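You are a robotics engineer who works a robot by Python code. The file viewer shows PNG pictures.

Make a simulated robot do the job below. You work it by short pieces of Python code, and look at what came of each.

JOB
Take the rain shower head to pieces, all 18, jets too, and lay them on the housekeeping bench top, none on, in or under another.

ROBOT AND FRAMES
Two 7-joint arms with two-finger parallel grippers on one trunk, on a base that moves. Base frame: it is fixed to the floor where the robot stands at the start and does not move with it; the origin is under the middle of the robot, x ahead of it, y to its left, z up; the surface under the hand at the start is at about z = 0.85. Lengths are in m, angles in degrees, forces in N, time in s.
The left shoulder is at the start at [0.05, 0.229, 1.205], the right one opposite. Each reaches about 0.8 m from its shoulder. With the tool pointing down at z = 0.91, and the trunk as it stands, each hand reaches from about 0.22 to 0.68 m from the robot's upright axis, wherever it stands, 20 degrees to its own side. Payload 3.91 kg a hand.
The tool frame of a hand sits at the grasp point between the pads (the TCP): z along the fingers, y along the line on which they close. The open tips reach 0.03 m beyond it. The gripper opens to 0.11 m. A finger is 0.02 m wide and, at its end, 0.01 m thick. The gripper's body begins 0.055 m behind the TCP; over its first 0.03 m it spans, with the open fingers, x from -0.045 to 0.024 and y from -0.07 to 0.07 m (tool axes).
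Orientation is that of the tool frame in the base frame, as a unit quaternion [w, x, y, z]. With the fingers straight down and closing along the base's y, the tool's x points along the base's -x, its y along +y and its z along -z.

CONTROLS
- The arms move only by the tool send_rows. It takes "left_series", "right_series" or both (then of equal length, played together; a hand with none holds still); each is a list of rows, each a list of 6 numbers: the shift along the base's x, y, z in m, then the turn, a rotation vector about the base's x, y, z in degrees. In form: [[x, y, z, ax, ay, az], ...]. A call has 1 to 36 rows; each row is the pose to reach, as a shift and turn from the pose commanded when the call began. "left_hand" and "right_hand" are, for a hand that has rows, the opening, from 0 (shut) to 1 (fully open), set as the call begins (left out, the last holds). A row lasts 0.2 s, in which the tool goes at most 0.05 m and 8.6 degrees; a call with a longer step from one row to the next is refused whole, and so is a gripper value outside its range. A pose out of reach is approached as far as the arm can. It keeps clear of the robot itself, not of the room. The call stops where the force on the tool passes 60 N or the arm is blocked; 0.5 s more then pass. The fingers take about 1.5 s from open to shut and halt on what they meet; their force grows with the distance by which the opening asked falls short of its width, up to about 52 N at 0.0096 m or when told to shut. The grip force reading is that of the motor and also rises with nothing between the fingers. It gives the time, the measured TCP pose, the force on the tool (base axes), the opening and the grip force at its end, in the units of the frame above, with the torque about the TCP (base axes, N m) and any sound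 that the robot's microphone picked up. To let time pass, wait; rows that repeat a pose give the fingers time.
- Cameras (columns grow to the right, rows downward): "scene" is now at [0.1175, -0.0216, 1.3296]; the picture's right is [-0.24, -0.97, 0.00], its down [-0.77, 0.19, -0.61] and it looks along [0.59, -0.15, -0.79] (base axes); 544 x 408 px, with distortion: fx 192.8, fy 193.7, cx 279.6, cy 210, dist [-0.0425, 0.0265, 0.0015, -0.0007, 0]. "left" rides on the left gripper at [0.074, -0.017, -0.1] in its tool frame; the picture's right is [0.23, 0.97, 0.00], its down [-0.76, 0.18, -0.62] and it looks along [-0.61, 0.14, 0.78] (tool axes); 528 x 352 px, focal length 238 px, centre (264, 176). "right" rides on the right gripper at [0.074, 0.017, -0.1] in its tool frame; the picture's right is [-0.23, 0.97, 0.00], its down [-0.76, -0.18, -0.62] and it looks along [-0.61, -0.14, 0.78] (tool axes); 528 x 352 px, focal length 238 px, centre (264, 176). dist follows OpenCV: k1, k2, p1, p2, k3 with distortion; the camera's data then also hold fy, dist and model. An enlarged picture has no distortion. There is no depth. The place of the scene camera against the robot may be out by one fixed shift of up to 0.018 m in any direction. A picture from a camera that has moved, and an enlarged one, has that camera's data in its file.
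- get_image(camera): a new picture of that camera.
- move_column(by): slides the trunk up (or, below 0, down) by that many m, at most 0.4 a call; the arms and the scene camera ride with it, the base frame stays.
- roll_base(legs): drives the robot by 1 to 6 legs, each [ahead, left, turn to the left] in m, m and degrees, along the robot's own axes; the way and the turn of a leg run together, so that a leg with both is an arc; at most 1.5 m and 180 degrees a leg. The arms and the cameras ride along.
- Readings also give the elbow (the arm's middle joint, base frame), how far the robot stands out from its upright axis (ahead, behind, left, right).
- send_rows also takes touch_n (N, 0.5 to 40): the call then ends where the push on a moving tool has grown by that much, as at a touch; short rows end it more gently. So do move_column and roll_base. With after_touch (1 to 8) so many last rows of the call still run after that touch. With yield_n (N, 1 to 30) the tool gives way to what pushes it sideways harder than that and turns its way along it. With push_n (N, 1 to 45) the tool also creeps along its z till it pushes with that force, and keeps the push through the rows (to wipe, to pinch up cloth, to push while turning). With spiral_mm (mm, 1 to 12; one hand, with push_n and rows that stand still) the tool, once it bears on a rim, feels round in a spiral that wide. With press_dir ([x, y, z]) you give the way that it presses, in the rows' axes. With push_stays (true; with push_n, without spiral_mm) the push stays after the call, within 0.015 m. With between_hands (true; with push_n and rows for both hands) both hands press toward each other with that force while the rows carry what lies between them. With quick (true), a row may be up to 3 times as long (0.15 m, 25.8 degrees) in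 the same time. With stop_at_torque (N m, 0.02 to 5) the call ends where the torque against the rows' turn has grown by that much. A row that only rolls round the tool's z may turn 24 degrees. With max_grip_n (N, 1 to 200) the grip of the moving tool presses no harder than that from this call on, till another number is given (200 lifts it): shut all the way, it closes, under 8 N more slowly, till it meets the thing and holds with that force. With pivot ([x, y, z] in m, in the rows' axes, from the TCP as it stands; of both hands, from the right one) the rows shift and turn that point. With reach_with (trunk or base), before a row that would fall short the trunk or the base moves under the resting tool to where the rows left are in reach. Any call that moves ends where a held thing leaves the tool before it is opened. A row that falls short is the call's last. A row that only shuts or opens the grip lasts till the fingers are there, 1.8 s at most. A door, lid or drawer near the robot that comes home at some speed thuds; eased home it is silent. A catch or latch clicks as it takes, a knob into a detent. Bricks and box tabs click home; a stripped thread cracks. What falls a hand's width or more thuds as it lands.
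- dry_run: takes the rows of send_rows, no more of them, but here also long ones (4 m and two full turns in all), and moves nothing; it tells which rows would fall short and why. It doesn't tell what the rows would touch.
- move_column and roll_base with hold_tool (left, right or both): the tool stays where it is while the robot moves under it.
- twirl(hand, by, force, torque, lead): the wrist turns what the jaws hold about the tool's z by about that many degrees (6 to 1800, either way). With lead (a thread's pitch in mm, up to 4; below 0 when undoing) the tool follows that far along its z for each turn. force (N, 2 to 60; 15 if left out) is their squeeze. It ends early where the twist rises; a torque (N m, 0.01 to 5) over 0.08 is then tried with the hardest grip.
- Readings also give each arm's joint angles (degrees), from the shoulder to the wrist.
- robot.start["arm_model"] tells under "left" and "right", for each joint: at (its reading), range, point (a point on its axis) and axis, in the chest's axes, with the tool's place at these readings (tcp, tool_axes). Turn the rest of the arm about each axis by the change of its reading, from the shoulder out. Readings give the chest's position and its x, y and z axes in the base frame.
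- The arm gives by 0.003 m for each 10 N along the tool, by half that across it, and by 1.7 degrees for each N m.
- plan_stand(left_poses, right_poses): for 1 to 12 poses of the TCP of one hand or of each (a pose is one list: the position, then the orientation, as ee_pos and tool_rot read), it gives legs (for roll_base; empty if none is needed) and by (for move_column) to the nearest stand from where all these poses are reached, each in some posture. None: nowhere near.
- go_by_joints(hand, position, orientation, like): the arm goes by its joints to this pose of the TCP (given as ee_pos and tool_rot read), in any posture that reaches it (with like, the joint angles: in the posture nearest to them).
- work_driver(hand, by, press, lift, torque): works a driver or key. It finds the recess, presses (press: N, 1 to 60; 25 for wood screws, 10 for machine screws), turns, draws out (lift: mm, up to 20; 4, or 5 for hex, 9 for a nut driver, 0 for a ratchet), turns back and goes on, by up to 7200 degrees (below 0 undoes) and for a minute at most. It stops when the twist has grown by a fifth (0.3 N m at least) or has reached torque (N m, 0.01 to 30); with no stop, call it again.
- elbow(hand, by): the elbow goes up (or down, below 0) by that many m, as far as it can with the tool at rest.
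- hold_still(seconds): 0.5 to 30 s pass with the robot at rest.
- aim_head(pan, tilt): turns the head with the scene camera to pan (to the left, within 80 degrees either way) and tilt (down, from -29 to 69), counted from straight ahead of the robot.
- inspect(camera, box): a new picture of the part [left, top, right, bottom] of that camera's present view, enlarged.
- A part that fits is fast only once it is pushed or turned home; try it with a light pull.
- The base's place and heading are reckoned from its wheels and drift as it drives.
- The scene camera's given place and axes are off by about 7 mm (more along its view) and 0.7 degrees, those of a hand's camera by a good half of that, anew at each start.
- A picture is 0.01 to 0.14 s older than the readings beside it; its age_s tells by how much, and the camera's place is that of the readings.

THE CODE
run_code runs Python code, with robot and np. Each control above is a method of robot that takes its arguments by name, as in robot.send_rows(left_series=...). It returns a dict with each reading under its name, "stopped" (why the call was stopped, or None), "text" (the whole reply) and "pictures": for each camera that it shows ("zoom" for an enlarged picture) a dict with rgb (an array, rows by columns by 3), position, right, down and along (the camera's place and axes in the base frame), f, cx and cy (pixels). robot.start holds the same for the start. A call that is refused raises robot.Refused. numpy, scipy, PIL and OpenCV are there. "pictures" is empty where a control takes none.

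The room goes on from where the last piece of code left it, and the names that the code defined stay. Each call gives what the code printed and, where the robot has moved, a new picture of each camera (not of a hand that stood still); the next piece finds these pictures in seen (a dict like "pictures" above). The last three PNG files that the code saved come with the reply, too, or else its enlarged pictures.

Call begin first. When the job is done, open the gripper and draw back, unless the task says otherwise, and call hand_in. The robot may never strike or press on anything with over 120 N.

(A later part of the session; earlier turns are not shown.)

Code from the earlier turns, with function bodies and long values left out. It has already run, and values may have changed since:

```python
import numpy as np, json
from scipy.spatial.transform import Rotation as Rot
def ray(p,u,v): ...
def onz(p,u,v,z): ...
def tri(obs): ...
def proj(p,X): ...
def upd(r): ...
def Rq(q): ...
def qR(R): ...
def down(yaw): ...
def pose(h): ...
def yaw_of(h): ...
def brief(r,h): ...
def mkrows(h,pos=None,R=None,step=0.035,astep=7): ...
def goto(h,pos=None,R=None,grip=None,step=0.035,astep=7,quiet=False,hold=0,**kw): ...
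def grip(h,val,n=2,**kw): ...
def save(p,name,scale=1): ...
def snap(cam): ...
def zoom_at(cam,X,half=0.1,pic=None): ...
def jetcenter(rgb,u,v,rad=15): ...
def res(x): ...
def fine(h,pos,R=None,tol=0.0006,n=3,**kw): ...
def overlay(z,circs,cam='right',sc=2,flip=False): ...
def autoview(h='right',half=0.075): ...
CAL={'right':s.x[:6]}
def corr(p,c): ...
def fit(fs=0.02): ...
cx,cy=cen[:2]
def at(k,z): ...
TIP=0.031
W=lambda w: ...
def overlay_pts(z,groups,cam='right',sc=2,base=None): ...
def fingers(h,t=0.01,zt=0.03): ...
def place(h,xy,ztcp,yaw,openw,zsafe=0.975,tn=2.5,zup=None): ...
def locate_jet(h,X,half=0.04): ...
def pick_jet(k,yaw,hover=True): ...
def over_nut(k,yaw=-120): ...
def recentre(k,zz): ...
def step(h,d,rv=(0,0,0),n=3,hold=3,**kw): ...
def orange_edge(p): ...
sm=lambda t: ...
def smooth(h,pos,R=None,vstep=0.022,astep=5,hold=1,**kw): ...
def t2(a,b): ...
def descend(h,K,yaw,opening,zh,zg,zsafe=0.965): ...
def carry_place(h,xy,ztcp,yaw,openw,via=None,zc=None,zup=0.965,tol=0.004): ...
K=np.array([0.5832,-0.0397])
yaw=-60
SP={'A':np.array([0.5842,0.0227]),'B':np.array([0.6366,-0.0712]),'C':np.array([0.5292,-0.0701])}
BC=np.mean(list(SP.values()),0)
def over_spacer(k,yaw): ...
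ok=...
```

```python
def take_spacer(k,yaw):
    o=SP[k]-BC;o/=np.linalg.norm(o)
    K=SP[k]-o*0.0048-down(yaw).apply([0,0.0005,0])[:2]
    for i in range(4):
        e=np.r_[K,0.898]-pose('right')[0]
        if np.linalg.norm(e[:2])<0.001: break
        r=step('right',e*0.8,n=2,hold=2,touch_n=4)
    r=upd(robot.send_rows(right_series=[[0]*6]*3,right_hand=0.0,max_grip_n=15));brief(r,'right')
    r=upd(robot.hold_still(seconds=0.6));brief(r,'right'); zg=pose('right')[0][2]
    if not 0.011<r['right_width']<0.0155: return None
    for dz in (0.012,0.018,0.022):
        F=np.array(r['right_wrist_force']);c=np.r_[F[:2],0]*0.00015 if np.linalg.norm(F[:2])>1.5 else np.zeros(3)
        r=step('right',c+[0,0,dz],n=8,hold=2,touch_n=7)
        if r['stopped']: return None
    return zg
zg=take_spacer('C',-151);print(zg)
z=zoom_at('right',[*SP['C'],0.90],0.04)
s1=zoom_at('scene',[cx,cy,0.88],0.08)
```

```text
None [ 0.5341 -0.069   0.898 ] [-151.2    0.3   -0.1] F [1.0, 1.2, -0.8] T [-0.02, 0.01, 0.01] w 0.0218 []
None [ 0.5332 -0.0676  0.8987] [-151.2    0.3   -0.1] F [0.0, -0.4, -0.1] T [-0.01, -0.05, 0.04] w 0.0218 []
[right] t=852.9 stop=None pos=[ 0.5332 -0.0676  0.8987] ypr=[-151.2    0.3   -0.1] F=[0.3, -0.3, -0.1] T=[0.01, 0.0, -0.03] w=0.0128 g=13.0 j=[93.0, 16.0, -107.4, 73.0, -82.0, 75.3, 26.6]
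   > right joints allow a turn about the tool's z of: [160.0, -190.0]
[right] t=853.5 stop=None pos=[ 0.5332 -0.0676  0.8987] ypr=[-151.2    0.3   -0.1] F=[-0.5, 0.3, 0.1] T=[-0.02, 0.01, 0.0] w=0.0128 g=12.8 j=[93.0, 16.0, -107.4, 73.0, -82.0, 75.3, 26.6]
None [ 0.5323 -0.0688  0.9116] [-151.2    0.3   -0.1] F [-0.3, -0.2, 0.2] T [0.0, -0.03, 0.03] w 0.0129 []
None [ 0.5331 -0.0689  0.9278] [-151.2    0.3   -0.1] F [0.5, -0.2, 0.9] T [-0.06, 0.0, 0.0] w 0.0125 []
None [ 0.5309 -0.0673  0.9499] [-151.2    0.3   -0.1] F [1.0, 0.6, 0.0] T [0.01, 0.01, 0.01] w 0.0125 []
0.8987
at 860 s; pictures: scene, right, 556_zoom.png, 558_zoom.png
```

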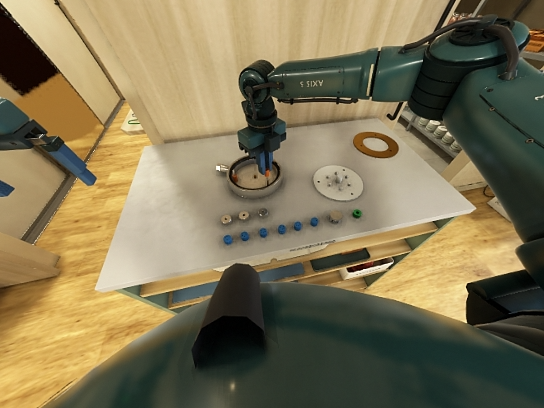

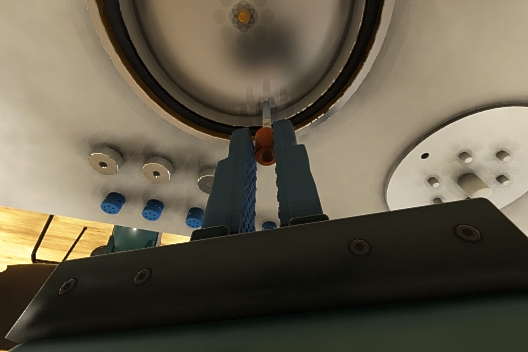

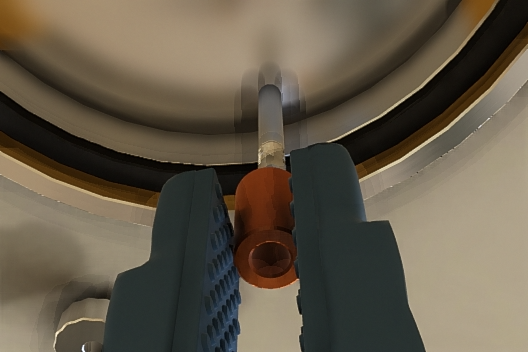

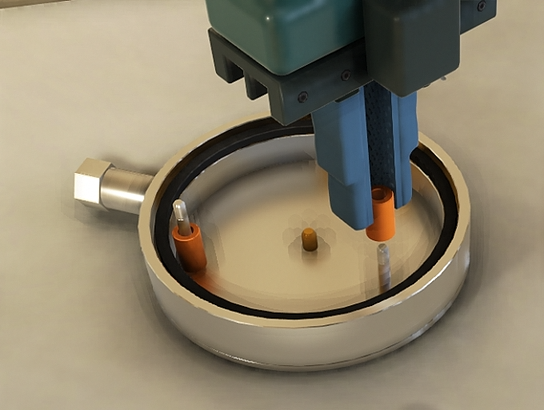

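```python
ok=carry_place('right',[0.437,-0.165],zg-0.006,-90,0.026,zc=0.945)
print(ok)
if ok: ok=over_spacer('A',-91)
if ok:
    zg=take_spacer('A',-91);print(zg)
s1=zoom_at('scene',[0.52,-0.06,0.88],0.13)
```

```text
[right] t=864.2 stop=None pos=[ 0.4365 -0.1658  0.9456] ypr=[-90.2   0.   -0. ] F=[0.2, 0.0, 0.0] T=[0.01, 0.0, 0.0] w=0.0125 g=10.5 j=[99.4, 41.9, -105.8, 107.4, -86.1, 79.0, -25.8]
   > right joints allow a turn about the tool's z of: [200.0, -140.0]
[right] t=865.9 stop=None pos=[ 0.4395 -0.1639  0.9009] ypr=[-90.2  -0.2  -0.2] F=[-1.2, 0.4, 0.0] T=[0.0, -0.02, -0.03] w=0.0125 g=11.4 j=[94.5, 40.7, -107.8, 105.8, -90.7, 74.8, -25.2]
   > right joints allow a turn about the tool's z of: [190.0, -140.0]
[right] t=868.2 stop=stopped in row 9 (right hand): the force on the tool changed by as much as was asked; the commanded pose now lies on the row's line, as far along as the tool got pos=[ 0.4394 -0.1635  0.8923] ypr=[-90.2  -0.2  -0.2] F=[-0.7, -0.4, 1.0] T=[-0.01, 0.01, 0.0] w=0.0125 g=11.6 j=[93.6, 40.5, -108.2, 105.4, -91.6, 74.0, -25.1]
   > right joints allow a turn about the tool's z of: [190.0, -140.0]
   > stopped in row 9 (right hand): the force on the tool changed by as much as was asked; the commanded pose now lies on the row's line, as far along as the tool got
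   touch z 0.8923 expected 0.8927
True
fine right [0.5839 0.0174 0.9133] [-90.6   0.3  -0.2]
[right] t=877.2 stop=None pos=[0.5838 0.017  0.8995] ypr=[-91.1  -0.2   0.1] F=[0.6, 0.0, -0.3] T=[-0.02, -0.01, 0.02] w=0.0224 g=0.0 j=[86.8, -6.6, -101.8, 37.5, -82.9, 80.2, -45.0]
   > right joints allow a turn about the tool's z of: [220.0, -120.0]
[right] t=878.8 stop=None pos=[0.5827 0.0164 0.8991] ypr=[-91.1  -0.2   0.2] F=[-3.5, -0.8, 0.1] T=[0.01, 0.09, -0.02] w=0.0124 g=10.0 j=[86.7, -6.6, -101.8, 37.4, -82.8, 80.4, -45.1]
   > right joints allow a turn about the tool's z of: [220.0, -120.0]
[right] t=879.4 stop=None pos=[0.5827 0.0164 0.8991] ypr=[-91.1  -0.2   0.2] F=[-3.8, 0.2, -0.2] T=[-0.02, 0.08, 0.01] w=0.0124 g=9.4 j=[86.7, -6.6, -101.8, 37.4, -82.8, 80.5, -45.1]
None [0.5837 0.0173 0.9114] [-91.1  -0.2   0.2] F [-2.3, -0.3, -0.2] T [-0.03, 0.07, 0.04] w 0.0124 []
None [0.5818 0.0171 0.9284] [-91.1  -0.2   0.1] F [-0.2, -0.7, -0.9] T [-0.03, 0.03, 0.01] w 0.0124 []
None [0.5835 0.0167 0.9503] [-91.1  -0.2   0.1] F [0.7, 0.4, -1.0] T [-0.04, -0.01, 0.0] w 0.0124 []
0.8991
at 886 s; pictures: scene, right, 579_zoom.png
```

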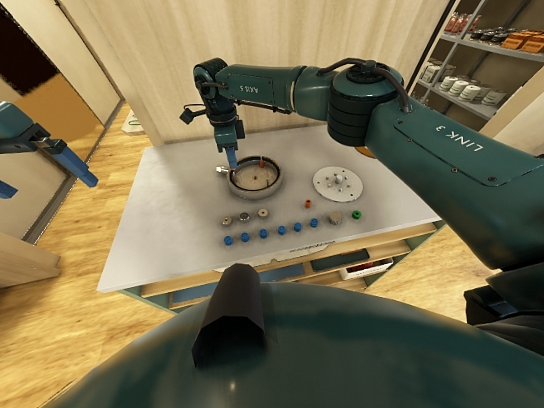

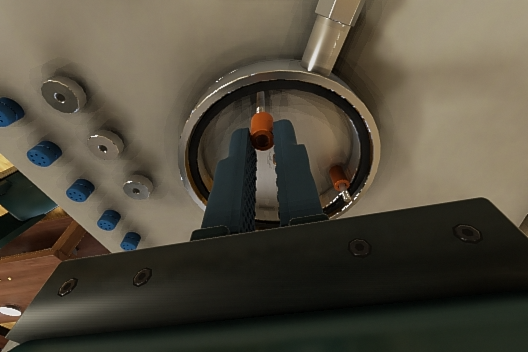

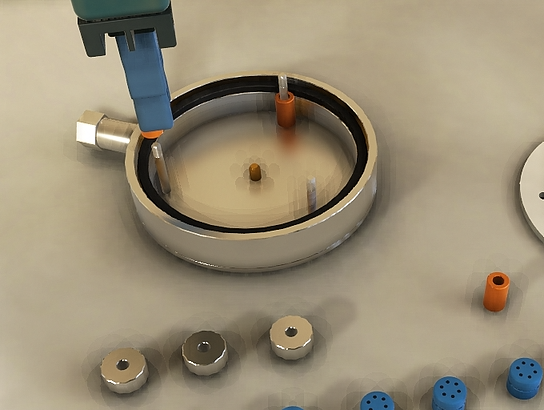

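```python
ok=carry_place('right',[0.437,-0.135],zg-0.006,-90,0.026,zc=0.95)
print(ok)
p0,Rc=pose('right');rv=(down(-31)*Rc.inv()).as_rotvec(degrees=True)
t=robot.dry_run(right_series=[list(np.r_[np.array([0.636,-0.069,zz])-p0,rv]) for zz in (0.965,0.93,0.895)])['text'];print(t)
if ok and 'every row' in t: ok=over_spacer('B',-31)
else: ok=False
if ok:
    zg=take_spacer('B',-31);print(zg)
s1=zoom_at('scene',[0.52,-0.06,0.88],0.13)
```

```text
[right] t=890.9 stop=None pos=[ 0.4378 -0.1348  0.9509] ypr=[-90.1   0.   -0.2] F=[-0.4, -1.0, -0.1] T=[-0.04, 0.02, -0.01] w=0.0124 g=10.1 j=[98.4, 37.0, -103.9, 106.2, -85.9, 80.0, -21.9]
   > right joints allow a turn about the tool's z of: [190.0, -150.0]
[right] t=892.6 stop=None pos=[ 0.4363 -0.1358  0.9005] ypr=[-90.2   0.1  -0.2] F=[0.3, -1.0, -0.5] T=[0.0, -0.03, 0.0] w=0.0124 g=9.7 j=[93.2, 36.4, -106.5, 105.2, -91.3, 75.5, -21.2]
   > right joints allow a turn about the tool's z of: [190.0, -150.0]
[right] t=894.8 stop=stopped in row 8 (right hand): the force on the tool changed by as much as was asked; the commanded pose now lies on the row's line, as far along as the tool got pos=[ 0.4358 -0.1348  0.8931] ypr=[-90.2   0.2  -0.2] F=[0.0, 0.0, 1.2] T=[-0.01, -0.05, -0.02] w=0.0124 g=9.5 j=[92.3, 36.0, -106.8, 104.5, -92.2, 74.8, -21.3]
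   > right joints allow a turn about the tool's z of: [190.0, -150.0]
   > stopped in row 8 (right hand): the force on the tool changed by as much as was asked; the commanded pose now lies on the row's line, as far along as the tool got
   touch z 0.8931 expected 0.8931
True
every row is in reach
fine right [ 0.6321 -0.0697  0.9161] [-31.2   0.2   0.3]
[right] t=904.8 stop=None pos=[ 0.6323 -0.0694  0.8953] ypr=[-31.   -0.4   0. ] F=[-0.3, 0.0, -0.1] T=[0.02, 0.03, 0.0] w=0.0227 g=0.0 j=[84.3, -4.4, -98.2, 22.2, -85.1, 81.5, -122.3]
   > right joints allow a turn about the tool's z of: [290.0, -50.0]
[right] t=906.6 stop=None pos=[ 0.6323 -0.0694  0.8952] ypr=[-31.   -0.4   0. ] F=[-0.2, -1.0, -0.1] T=[0.04, 0.0, 0.02] w=0.0132 g=11.9 j=[84.3, -4.4, -98.2, 22.2, -85.1, 81.5, -122.3]
   > right joints allow a turn about the tool's z of: [290.0, -50.0]
[right] t=907.2 stop=None pos=[ 0.6323 -0.0694  0.8952] ypr=[-31.   -0.4   0. ] F=[0.0, -0.6, -0.5] T=[-0.03, 0.04, 0.01] w=0.0132 g=11.5 j=[84.3, -4.4, -98.2, 22.2, -85.1, 81.5, -122.3]
None [ 0.631  -0.0681  0.907 ] [-31.   -0.4   0. ] F [-0.2, 0.1, 0.0] T [-0.02, -0.01, -0.05] w 0.0132 []
None [ 0.6301 -0.0706  0.9241] [-31.   -0.4   0. ] F [-0.6, 0.3, 0.2] T [0.01, 0.02, 0.02] w 0.0132 []
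None [ 0.6309 -0.0706  0.9458] [-31.   -0.4   0. ] F [0.3, -0.2, 0.5] T [-0.01, 0.0, 0.0] w 0.0132 []
0.8952
at 914 s; pictures: scene, right, 601_zoom.png
```

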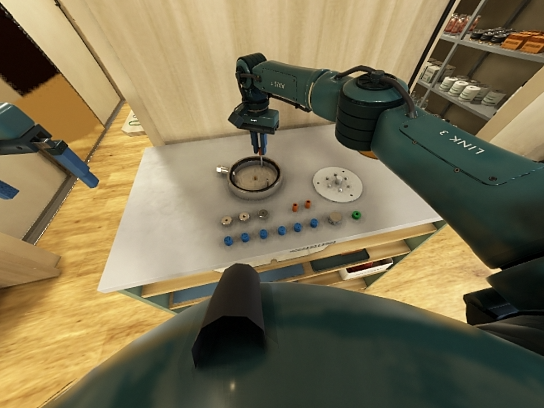

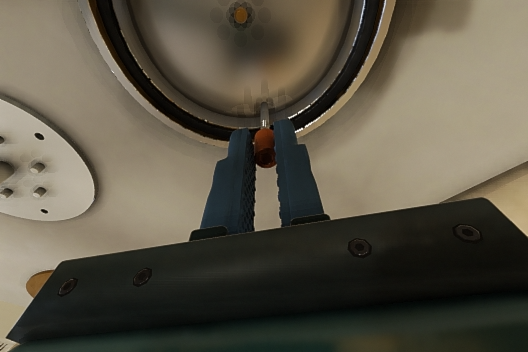

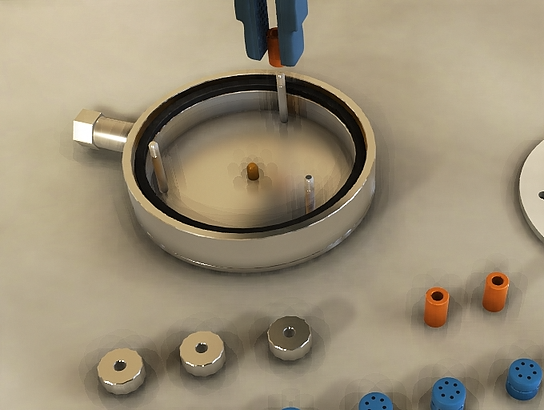

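```python
ok=carry_place('right',[0.437,-0.085],zg-0.006,-90,0.026,zc=0.952)
print(ok)
if ok:
    r=goto('right',[0.47,-0.06,1.0],down(0),grip=1.0,quiet=True)
    Rt=Rot.from_euler('y',-25,degrees=True)*down(0)
    r=smooth('right',[0.515,-0.05,0.955],Rt,hold=2)
    upd(robot.hold_still(seconds=0.6))
    p=snap('right')
    z1=zoom_at('right',[BC[0],BC[1],0.875],0.07,p);save(z1['rgb'][::-1,::-1],'a.png',2)
    z2=zoom_at('right',[BC[0]+0.073,BC[1]+0.005,0.875],0.02,p);save(z2['rgb'][::-1,::-1],'b.png',2)
    z3=zoom_at('right',[BC[0]+0.02,BC[1]-0.07,0.875],0.02,p);save(z3['rgb'][::-1,::-1],'c.png',2)
```

```text
[right] t=918.3 stop=None pos=[ 0.4386 -0.084   0.9528] ypr=[-90.    0.3  -0.2] F=[-0.6, 0.0, 1.0] T=[0.01, -0.04, 0.02] w=0.0132 g=12.1 j=[97.1, 28.6, -101.5, 101.8, -85.2, 81.0, -17.8]
   > right joints allow a turn about the tool's z of: [190.0, -150.0]
[right] t=920.0 stop=None pos=[ 0.4372 -0.0844  0.8989] ypr=[-89.9   0.4  -0.1] F=[-0.3, -0.3, 0.4] T=[-0.01, 0.0, -0.05] w=0.0132 g=12.1 j=[93.1, 27.6, -106.4, 100.9, -89.8, 75.0, -17.2]
   > right joints allow a turn about the tool's z of: [190.0, -150.0]
[right] t=922.4 stop=stopped in row 9 (right hand): the force on the tool changed by as much as was asked; the commanded pose now lies on the row's line, as far along as the tool got pos=[ 0.4347 -0.085   0.8878] ypr=[-89.9   0.4  -0.1] F=[0.1, -0.7, 0.0] T=[0.01, -0.01, 0.0] w=0.0132 g=11.6 j=[92.0, 27.4, -106.9, 100.7, -90.9, 74.1, -17.0]
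   > right joints allow a turn about the tool's z of: [190.0, -150.0]
   > stopped in row 9 (right hand): the force on the tool changed by as much as was asked; the commanded pose now lies on the row's line, as far along as the tool got
   touch z 0.8878 expected 0.8892
True
[right] t=930.6 stop=None pos=[ 0.514  -0.0486  0.9536] ypr=[ -0.4 -24.8  -0.1] F=[0.1, 0.1, -0.2] T=[0.01, -0.01, -0.01] w=0.1099 g=0.1 j=[96.2, 22.4, -103.5, 99.2, -111.1, 73.3, -97.6]
   > right joints allow a turn about the tool's z of: [310.0, -80.0]
at 931 s; pictures: scene, right, a.png, b.png, c.png
```

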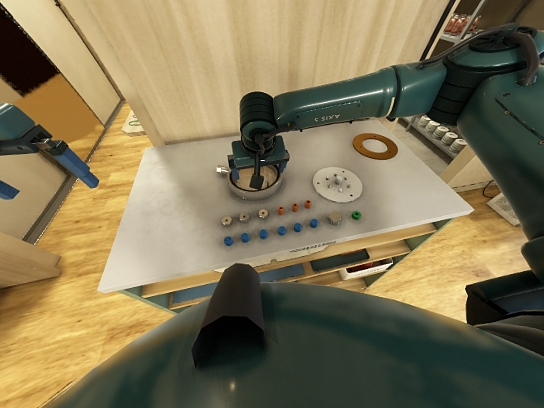

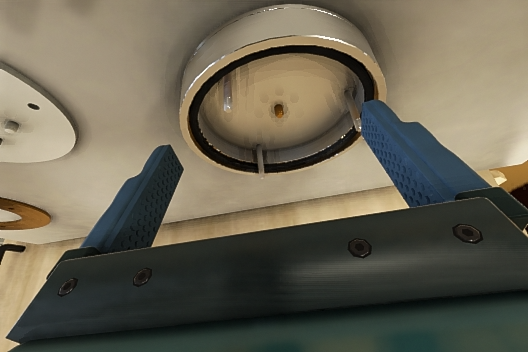

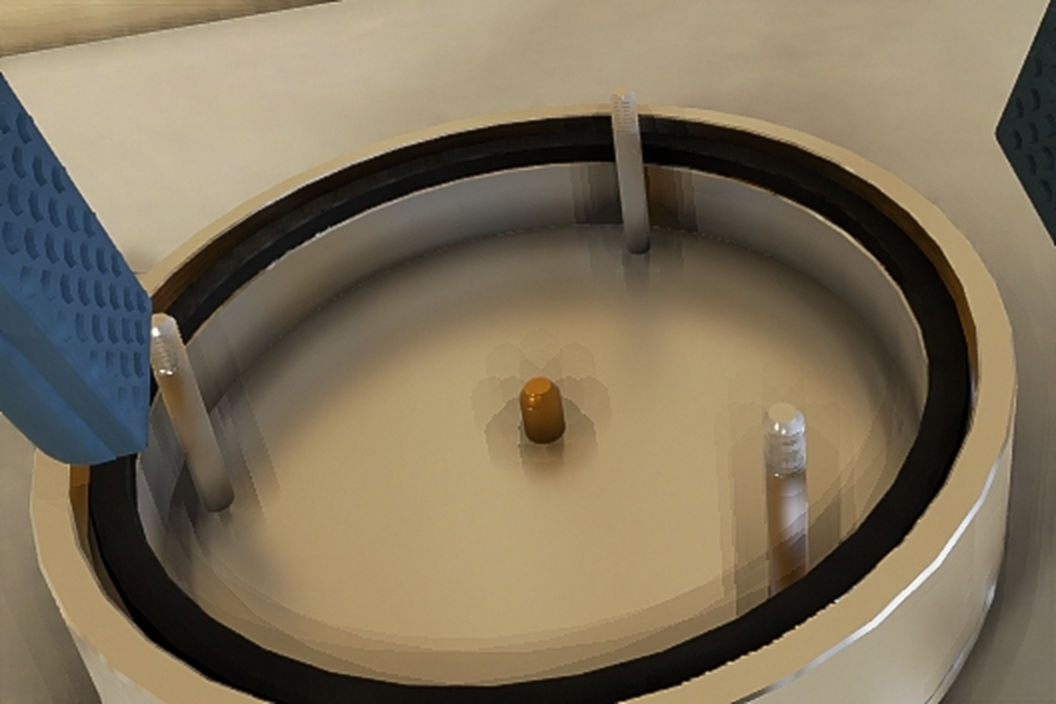

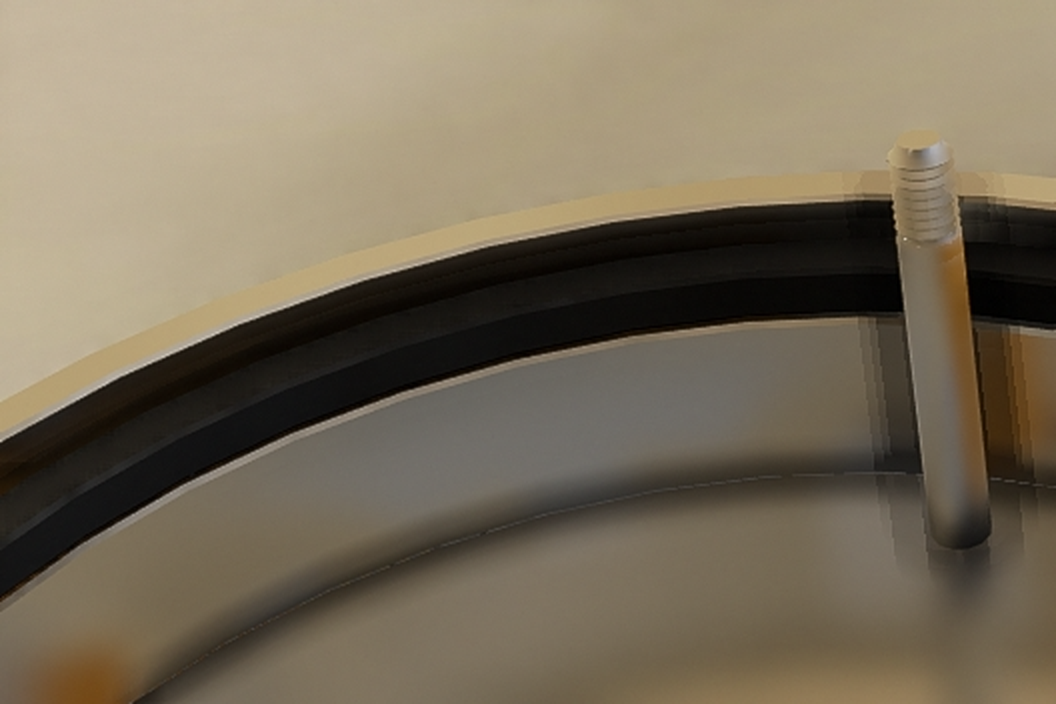

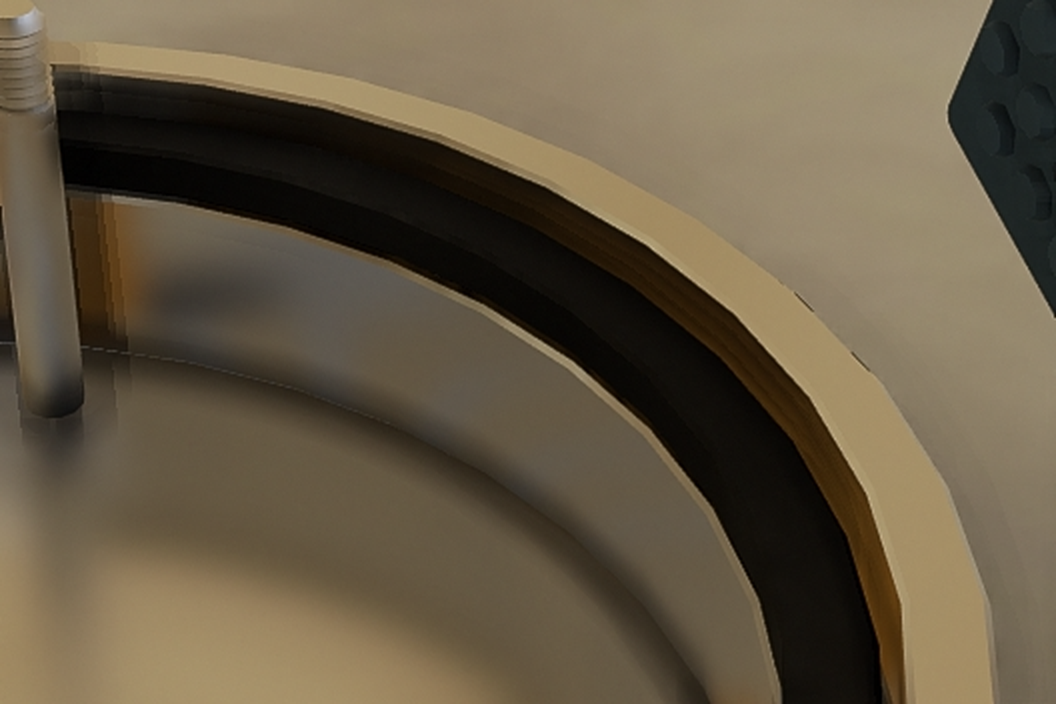

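```python
r=goto('right',[0.50,-0.05,0.99],down(0),quiet=True)
r=goto('right',[0.595,-0.005,0.99],down(-110),quiet=True,hold=2)
upd(robot.hold_still(seconds=0.6))
zb=zoom_at('right',[BC[0],BC[1],0.87],0.095)
q=corr(zb,CAL['right'])
circs=[([*BC,0.882],0.085),([*BC,0.882],0.080),([*BC,0.878],0.072),([*BC,0.874],0.072),([*BC,0.866],0.003)]
save(overlay(zb,circs,sc=3),'a.png')
th=np.radians(149.2); ur=np.array([np.cos(th),np.sin(th)])
Kt=BC+ur*0.0645
r=goto('right',[Kt[0],Kt[1],0.965],down(-120.8),grip=0.0,quiet=True,hold=8)
r=goto('right',[Kt[0],Kt[1],0.925],down(-120.8),step=0.01,quiet=True,hold=1)
fine('right',[Kt[0],Kt[1],0.921],down(-120.8),tol=0.0008,n=2)
r=goto('right',[Kt[0],Kt[1],0.900],down(-120.8),step=0.001,touch_n=2.5)
z=zoom_at('right',[*(BC+ur*0.07),0.878],0.025);save(z,'b.png',2)
```

```text
fine right [ 0.5279 -0.0077  0.9205] [-121.1    0.    -0.2]
[right] t=946.8 stop=stopped in row 13 (right hand): the force on the tool changed by as much as was asked; the commanded pose now lies on the row's line, as far along as the tool got pos=[ 0.5288 -0.006   0.909 ] ypr=[-121.1    0.1   -0.1] F=[0.1, -0.2, 0.9] T=[-0.04, -0.01, 0.03] w=0.0001 g=40.1 j=[91.1, 6.8, -103.9, 66.3, -83.2, 78.1, -0.2]
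   > right joints allow a turn about the tool's z of: [170.0, -170.0]
   > stopped in row 13 (right hand): the force on the tool changed by as much as was asked; the commanded pose now lies on the row's line, as far along as the tool got
at 947 s; pictures: scene, right, a.png, b.png
```

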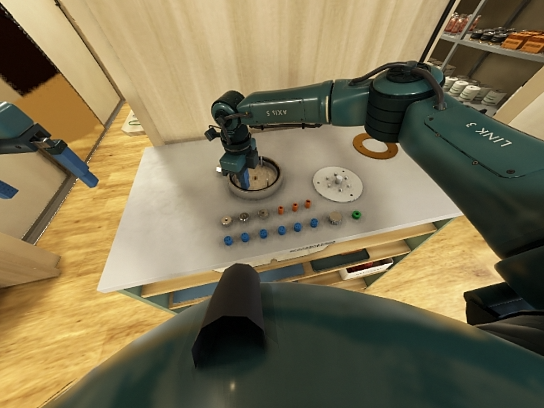

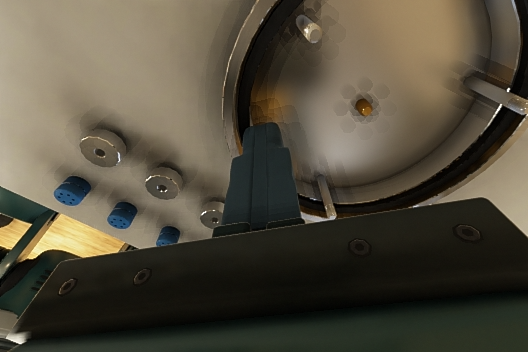

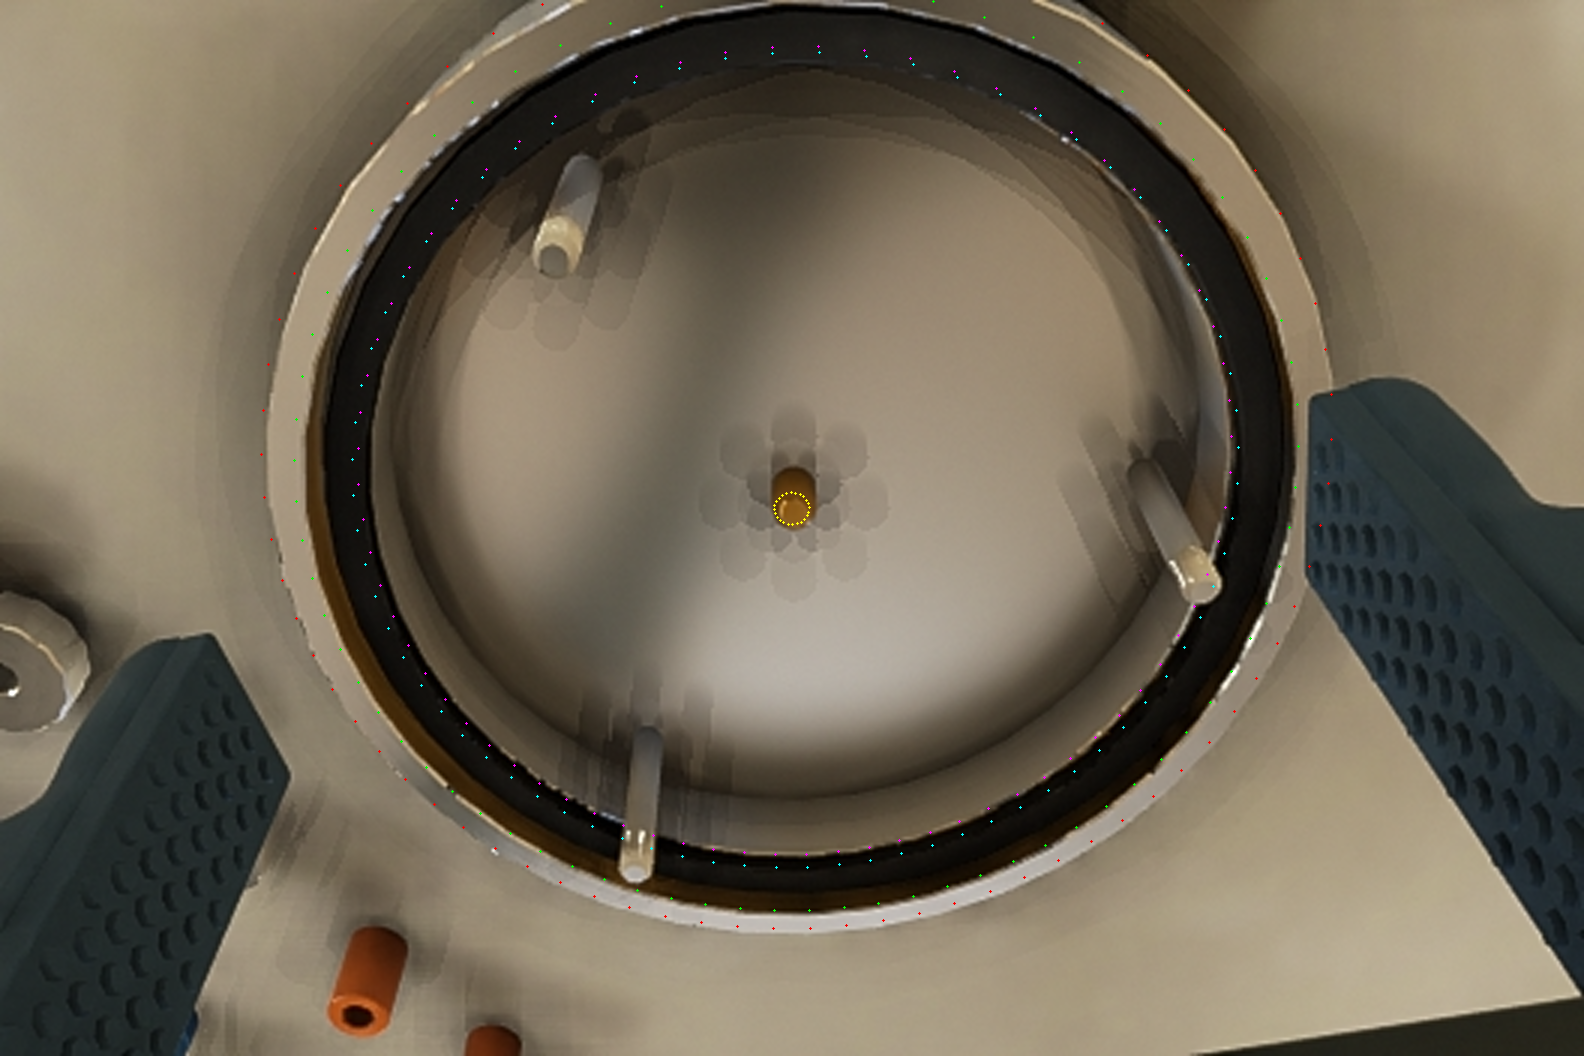

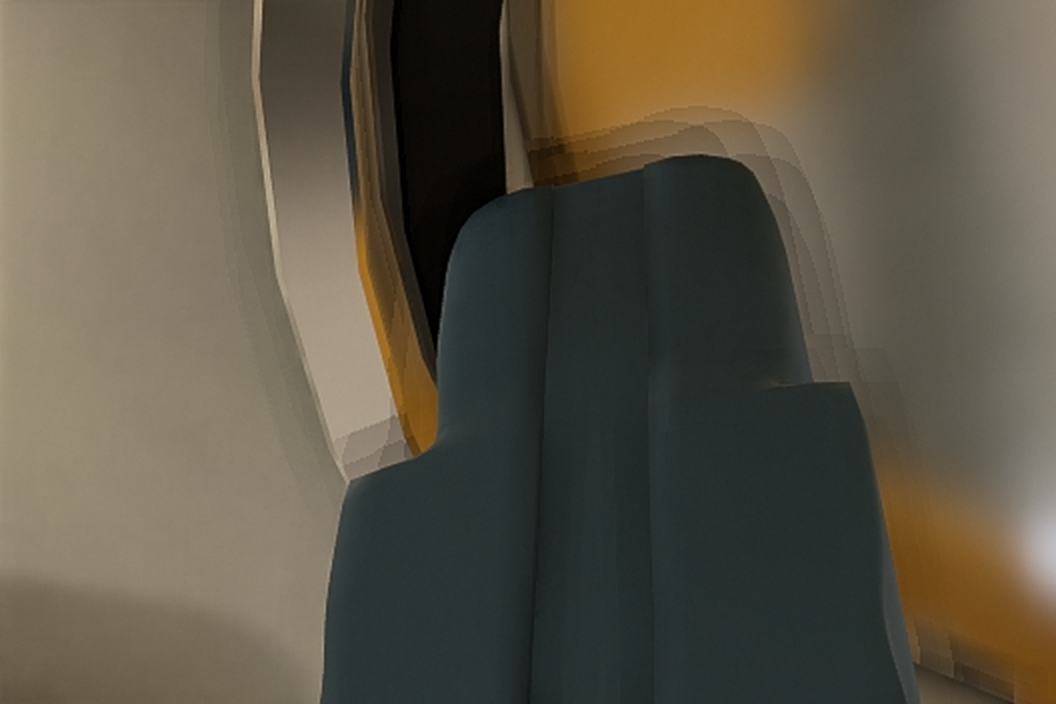

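```python
p0,_=pose('right')
r=goto('right',p0+[0,0,0.015],None,step=0.005,quiet=True)
r=goto('right',[p0[0],p0[1],0.95],None,quiet=True)
ph=np.radians(-151); uf=np.array([np.cos(ph),np.sin(ph)])
K=BC+uf*0.020-down(-151).apply([0,0.0005,0])[:2]
r=goto('right',[K[0],K[1],0.95],down(-151),grip=W(0.088),hold=6,quiet=True)
ok=descend('right',K,-151,0.088,0.92,0.9035,zsafe=0.95)
def settle(h,T,tol=0.0009,n=4):
    for i in range(n):
        e=np.array(T)-pose(h)[0]
        if np.linalg.norm(e)<tol: break
        r=step(h,e*0.7,n=2,hold=2)
if ok:
    settle('right',[K[0],K[1],0.903])
    for w in (0.098,0.102):
        r=upd(robot.send_rows(right_series=[[0]*6]*5,right_hand=W(w),max_grip_n=200));brief(r,'right')
    z=snap('right');save(z,'a.png',2)
    s1=zoom_at('scene',[BC[0],BC[1],0.88],0.08);save(s1,'b.png',1.5)
```

```text
fine right [ 0.5647 -0.0498  0.919 ] [-150.6    0.5    0.1]
[right] t=955.4 stop=None pos=[ 0.5647 -0.047   0.9037] ypr=[-151.    0.   -0.] F=[-0.7, 0.2, -0.2] T=[0.01, 0.02, -0.01] w=0.088 g=0.1 j=[90.1, 8.9, -104.3, 59.1, -82.5, 77.9, 20.5]
   > right joints allow a turn about the tool's z of: [150.0, -190.0]
None [ 0.5668 -0.0489  0.9035] [-151.1    0.    -0. ] F [0.1, -0.3, -0.4] T [-0.01, 0.03, -0.04] w 0.088 []
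None [ 0.5653 -0.0508  0.9023] [-151.    -0.1    0. ] F [-0.1, 0.2, -0.1] T [-0.03, -0.01, 0.03] w 0.088 []
None [ 0.566  -0.0469  0.9028] [-151.    -0.1    0. ] F [0.3, -0.2, 0.0] T [-0.02, 0.0, 0.03] w 0.088 []
None [ 0.5649 -0.0488  0.9031] [-151.    -0.1    0. ] F [-0.2, 0.4, 0.5] T [-0.03, 0.03, -0.01] w 0.088 []
[right] t=960.3 stop=None pos=[ 0.5649 -0.0488  0.9031] ypr=[-151.    0.   -0.] F=[-0.2, -0.6, -0.6] T=[0.0, -0.03, 0.01] w=0.098 g=0.1 j=[90.2, 9.2, -104.3, 59.6, -82.5, 77.9, 20.6]
   > right joints allow a turn about the tool's z of: [150.0, -190.0]
[right] t=961.5 stop=None pos=[ 0.5649 -0.0488  0.9031] ypr=[-151.    -0.1    0. ] F=[-0.9, -0.7, -0.4] T=[-0.01, 0.0, 0.02] w=0.1019 g=0.1 j=[90.2, 9.2, -104.3, 59.6, -82.5, 77.9, 20.6]
   > right joints allow a turn about the tool's z of: [150.0, -190.0]
at 962 s; pictures: scene, right, a.png, b.png
```

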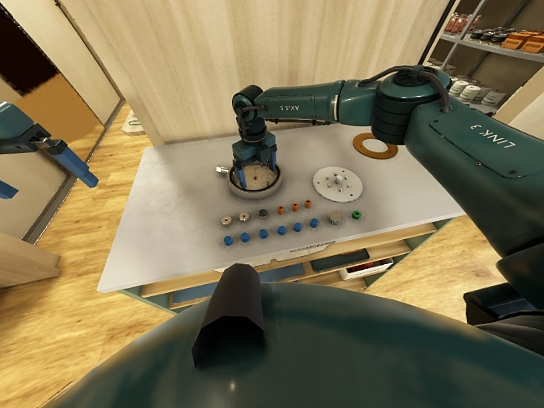

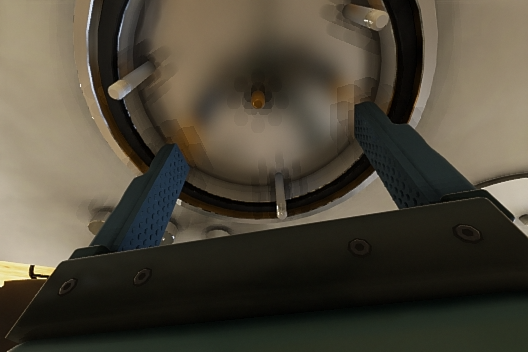

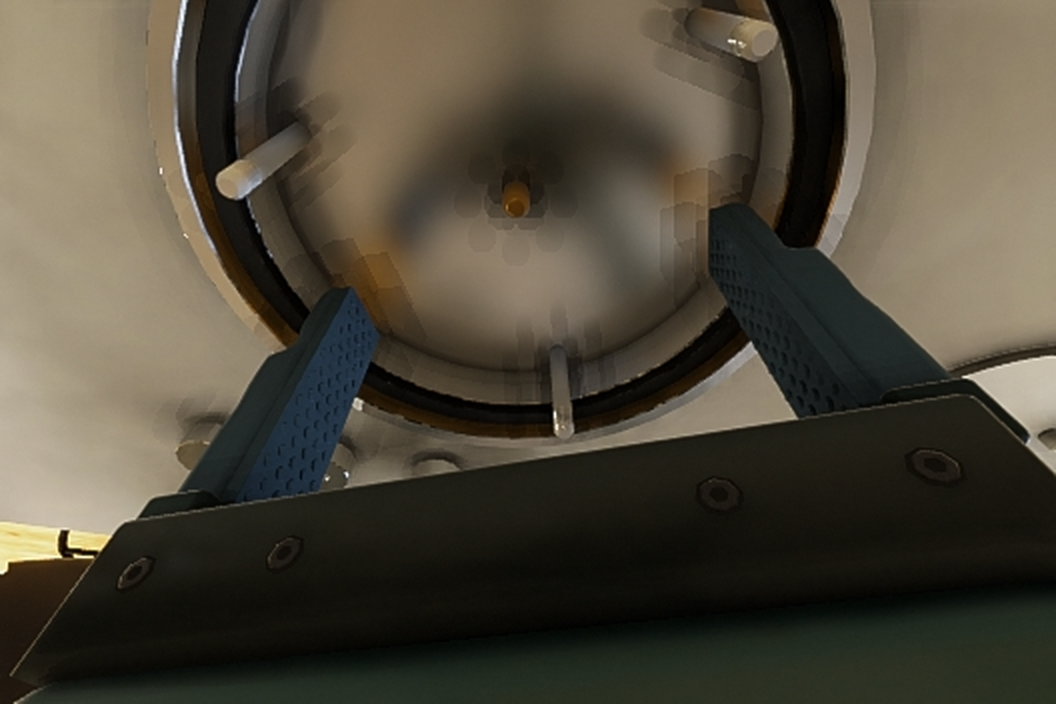

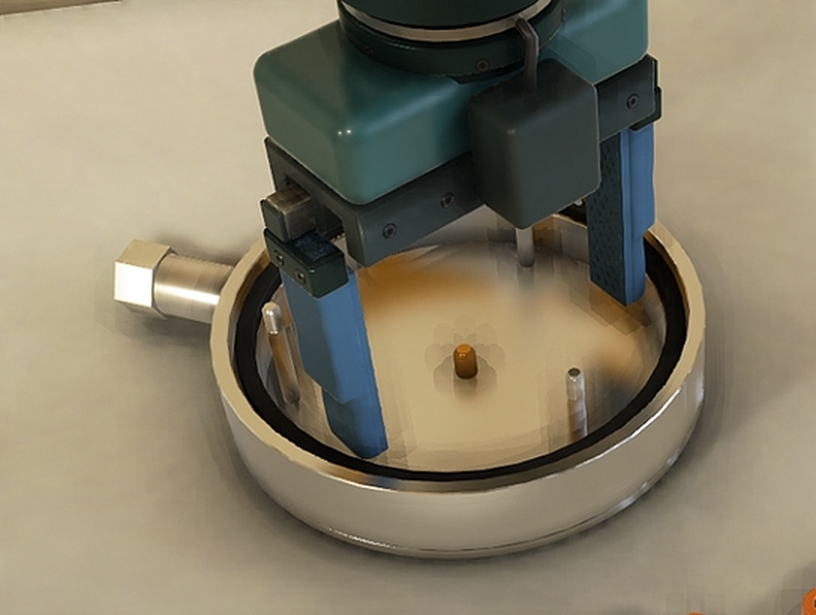

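```python
for w in (0.106,0.11):
    r=upd(robot.send_rows(right_series=[[0]*6]*6,right_hand=W(w)));brief(r,'right')
z=snap('right');save(z,'a.png',2)
s1=zoom_at('scene',[BC[0],BC[1],0.88],0.08);save(s1,'b.png',1.5)
```

```text
[right] t=962.9 stop=None pos=[ 0.565  -0.0488  0.9029] ypr=[-151.    -0.1    0. ] F=[0.6, 0.5, -0.5] T=[0.0, -0.01, -0.02] w=0.1059 g=0.1 j=[90.2, 9.2, -104.3, 59.6, -82.5, 77.9, 20.6]
   > right joints allow a turn about the tool's z of: [150.0, -190.0]
[right] t=964.3 stop=None pos=[ 0.5652 -0.049   0.9029] ypr=[-151.1   -0.1   -0.1] F=[0.9, -0.6, -0.4] T=[0.0, -0.01, -0.01] w=0.1099 g=0.1 j=[90.2, 9.2, -104.3, 59.6, -82.6, 77.9, 20.6]
   > right joints allow a turn about the tool's z of: [150.0, -190.0]
at 964 s; pictures: scene, right, a.png, b.png
```

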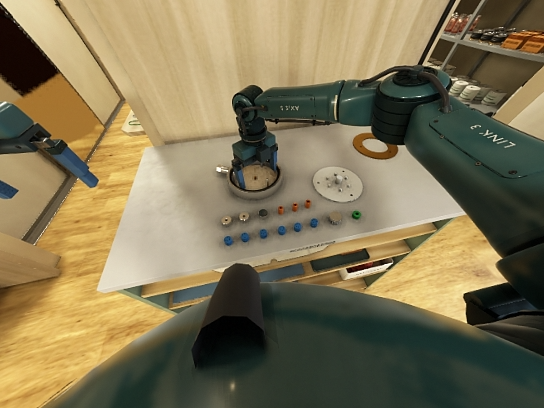

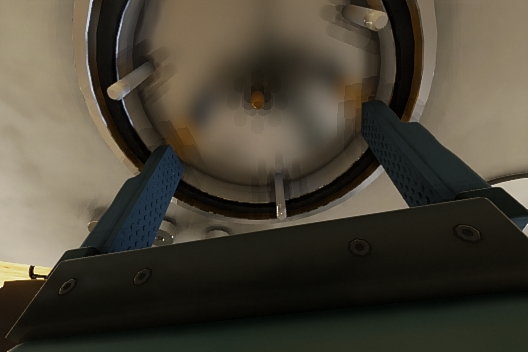

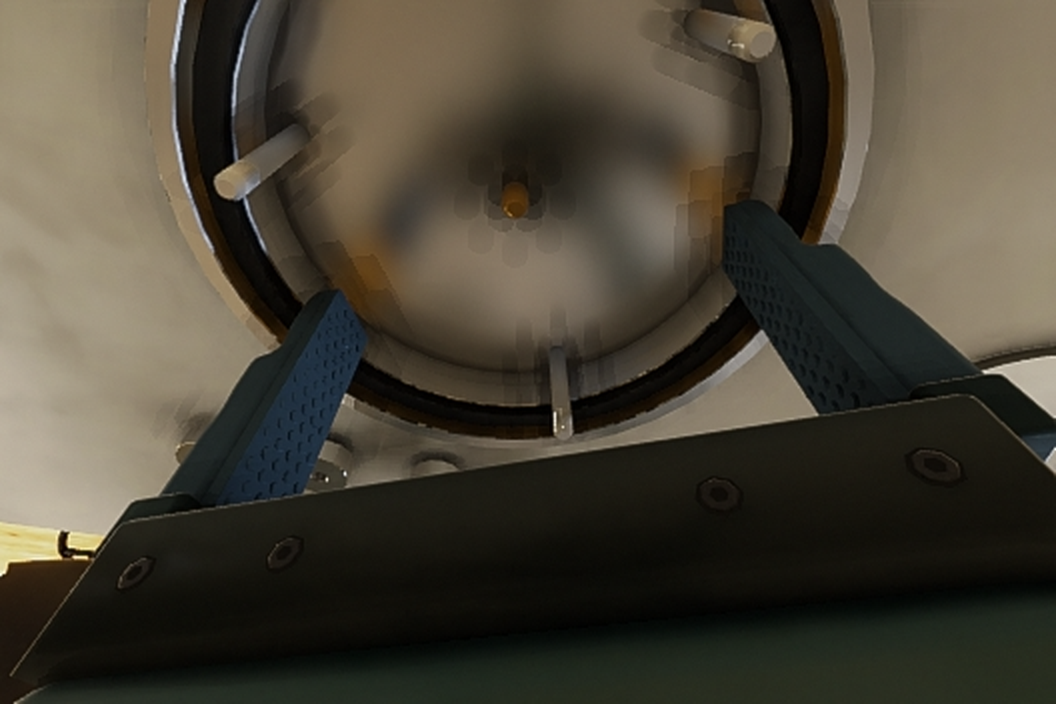

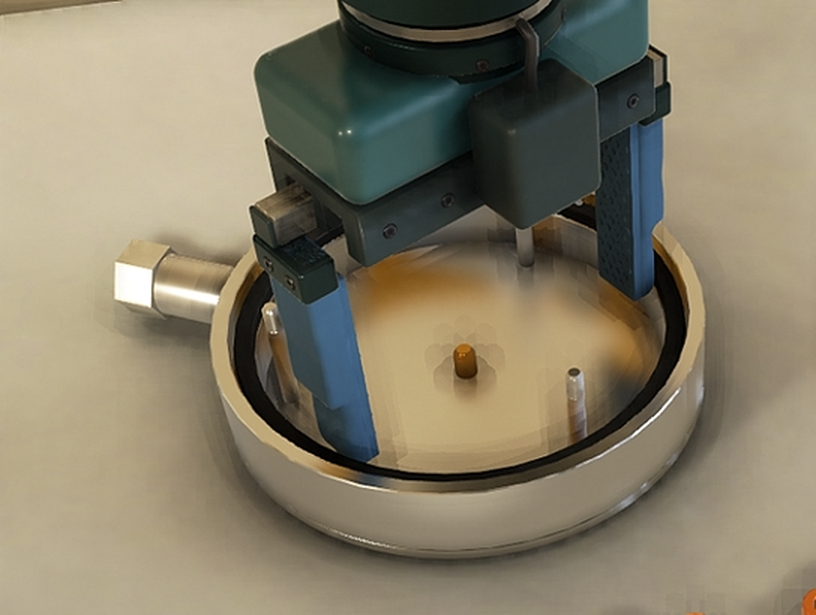

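```python
r=upd(robot.send_rows(right_series=[[0]*6]*3,right_hand=W(0.094)))
K=BC+uf*0.0262+down(-151).apply([0,0.0002,0])[:2]
r=step('right',np.r_[K,0.903]-pose('right')[0],n=4,hold=2)
settle('right',[K[0],K[1],0.903],tol=0.0011,n=3)
print('s',(pose('right')[0][:2]-BC)@uf,'lat',(pose('right')[0][:2]-BC)@down(-151).apply([0,1,0])[:2])
for w in (0.103,0.11):
    r=upd(robot.send_rows(right_series=[[0]*6]*6,right_hand=W(w)));brief(r,'right')
z=snap('right');save(z,'a.png',2)
s1=zoom_at('scene',[BC[0],BC[1],0.88],0.08);save(s1,'b.png',1.5)
```

```text
None [ 0.5604 -0.0523  0.9028] [-151.1   -0.1   -0.1] F [0.1, 0.5, 0.5] T [-0.02, 0.03, -0.03] w 0.0938 []
s 0.026247348102208405 lat 4.7677636830274676e-05
[right] t=968.3 stop=None pos=[ 0.5604 -0.0522  0.9028] ypr=[-151.1   -0.1   -0.1] F=[-0.8, -0.9, -0.2] T=[0.04, 0.03, -0.01] w=0.1031 g=0.1 j=[90.4, 10.4, -104.5, 61.7, -82.8, 77.6, 21.6]
   > right joints allow a turn about the tool's z of: [150.0, -190.0]
[right] t=969.9 stop=None pos=[ 0.5604 -0.0522  0.9028] ypr=[-151.1   -0.1   -0.1] F=[0.4, -0.3, 0.0] T=[0.0, -0.02, 0.03] w=0.1065 g=0.1 j=[90.4, 10.4, -104.5, 61.7, -82.8, 77.6, 21.6]
   > right joints allow a turn about the tool's z of: [150.0, -190.0]
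at 970 s; pictures: scene, right, a.png, b.png
```

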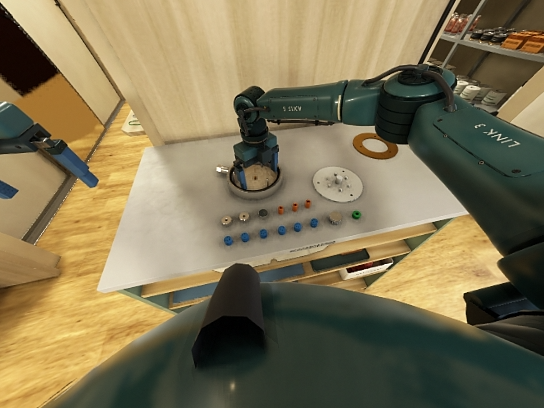

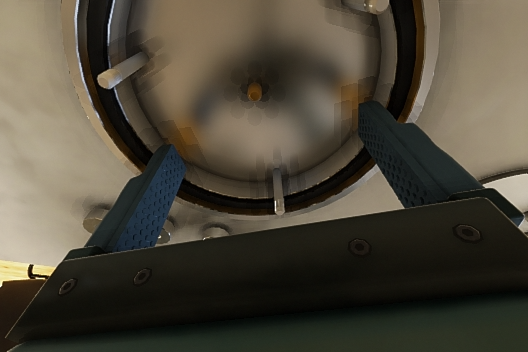

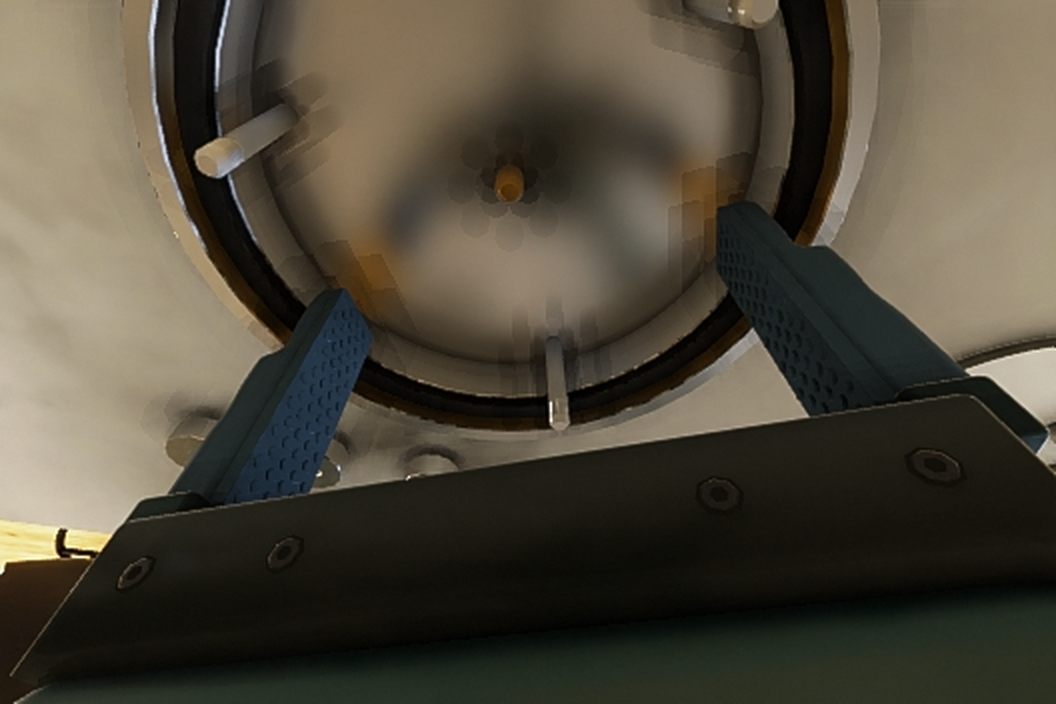

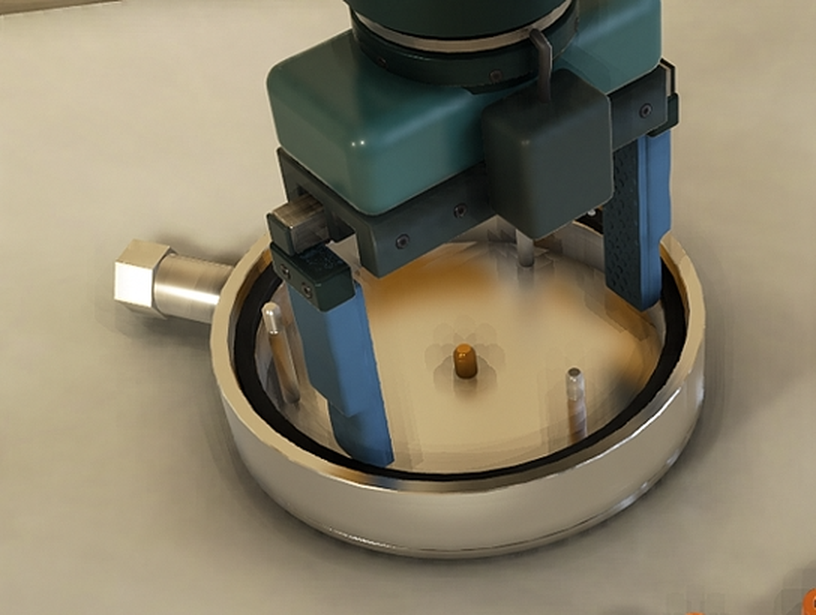

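```python
r=step('right',[0,0,0.004],n=4,hold=3,touch_n=5)
z=snap('right');save(z,'a.png',2)
if not r['stopped'] and abs(r['right_wrist_force'][2])<2.5:
    r=step('right',[0,0,0.007],n=6,hold=3,touch_n=5)
z=snap('right');save(z,'c.png',2)
s1=zoom_at('scene',[BC[0],BC[1],0.88],0.08);save(s1,'b.png',1.5)
```

```text
stopped in row 4 (right hand): the force on the tool changed by as much as was asked; the commanded pose now lies on the row's line, as far along as the tool got [ 0.5604 -0.0522  0.9028] [-151.1   -0.1   -0.1] F [0.1, 0.9, -1.2] T [0.03, 0.04, 0.0] w 0.1065 []
at 971 s; pictures: scene, a.png, c.png, b.png
```

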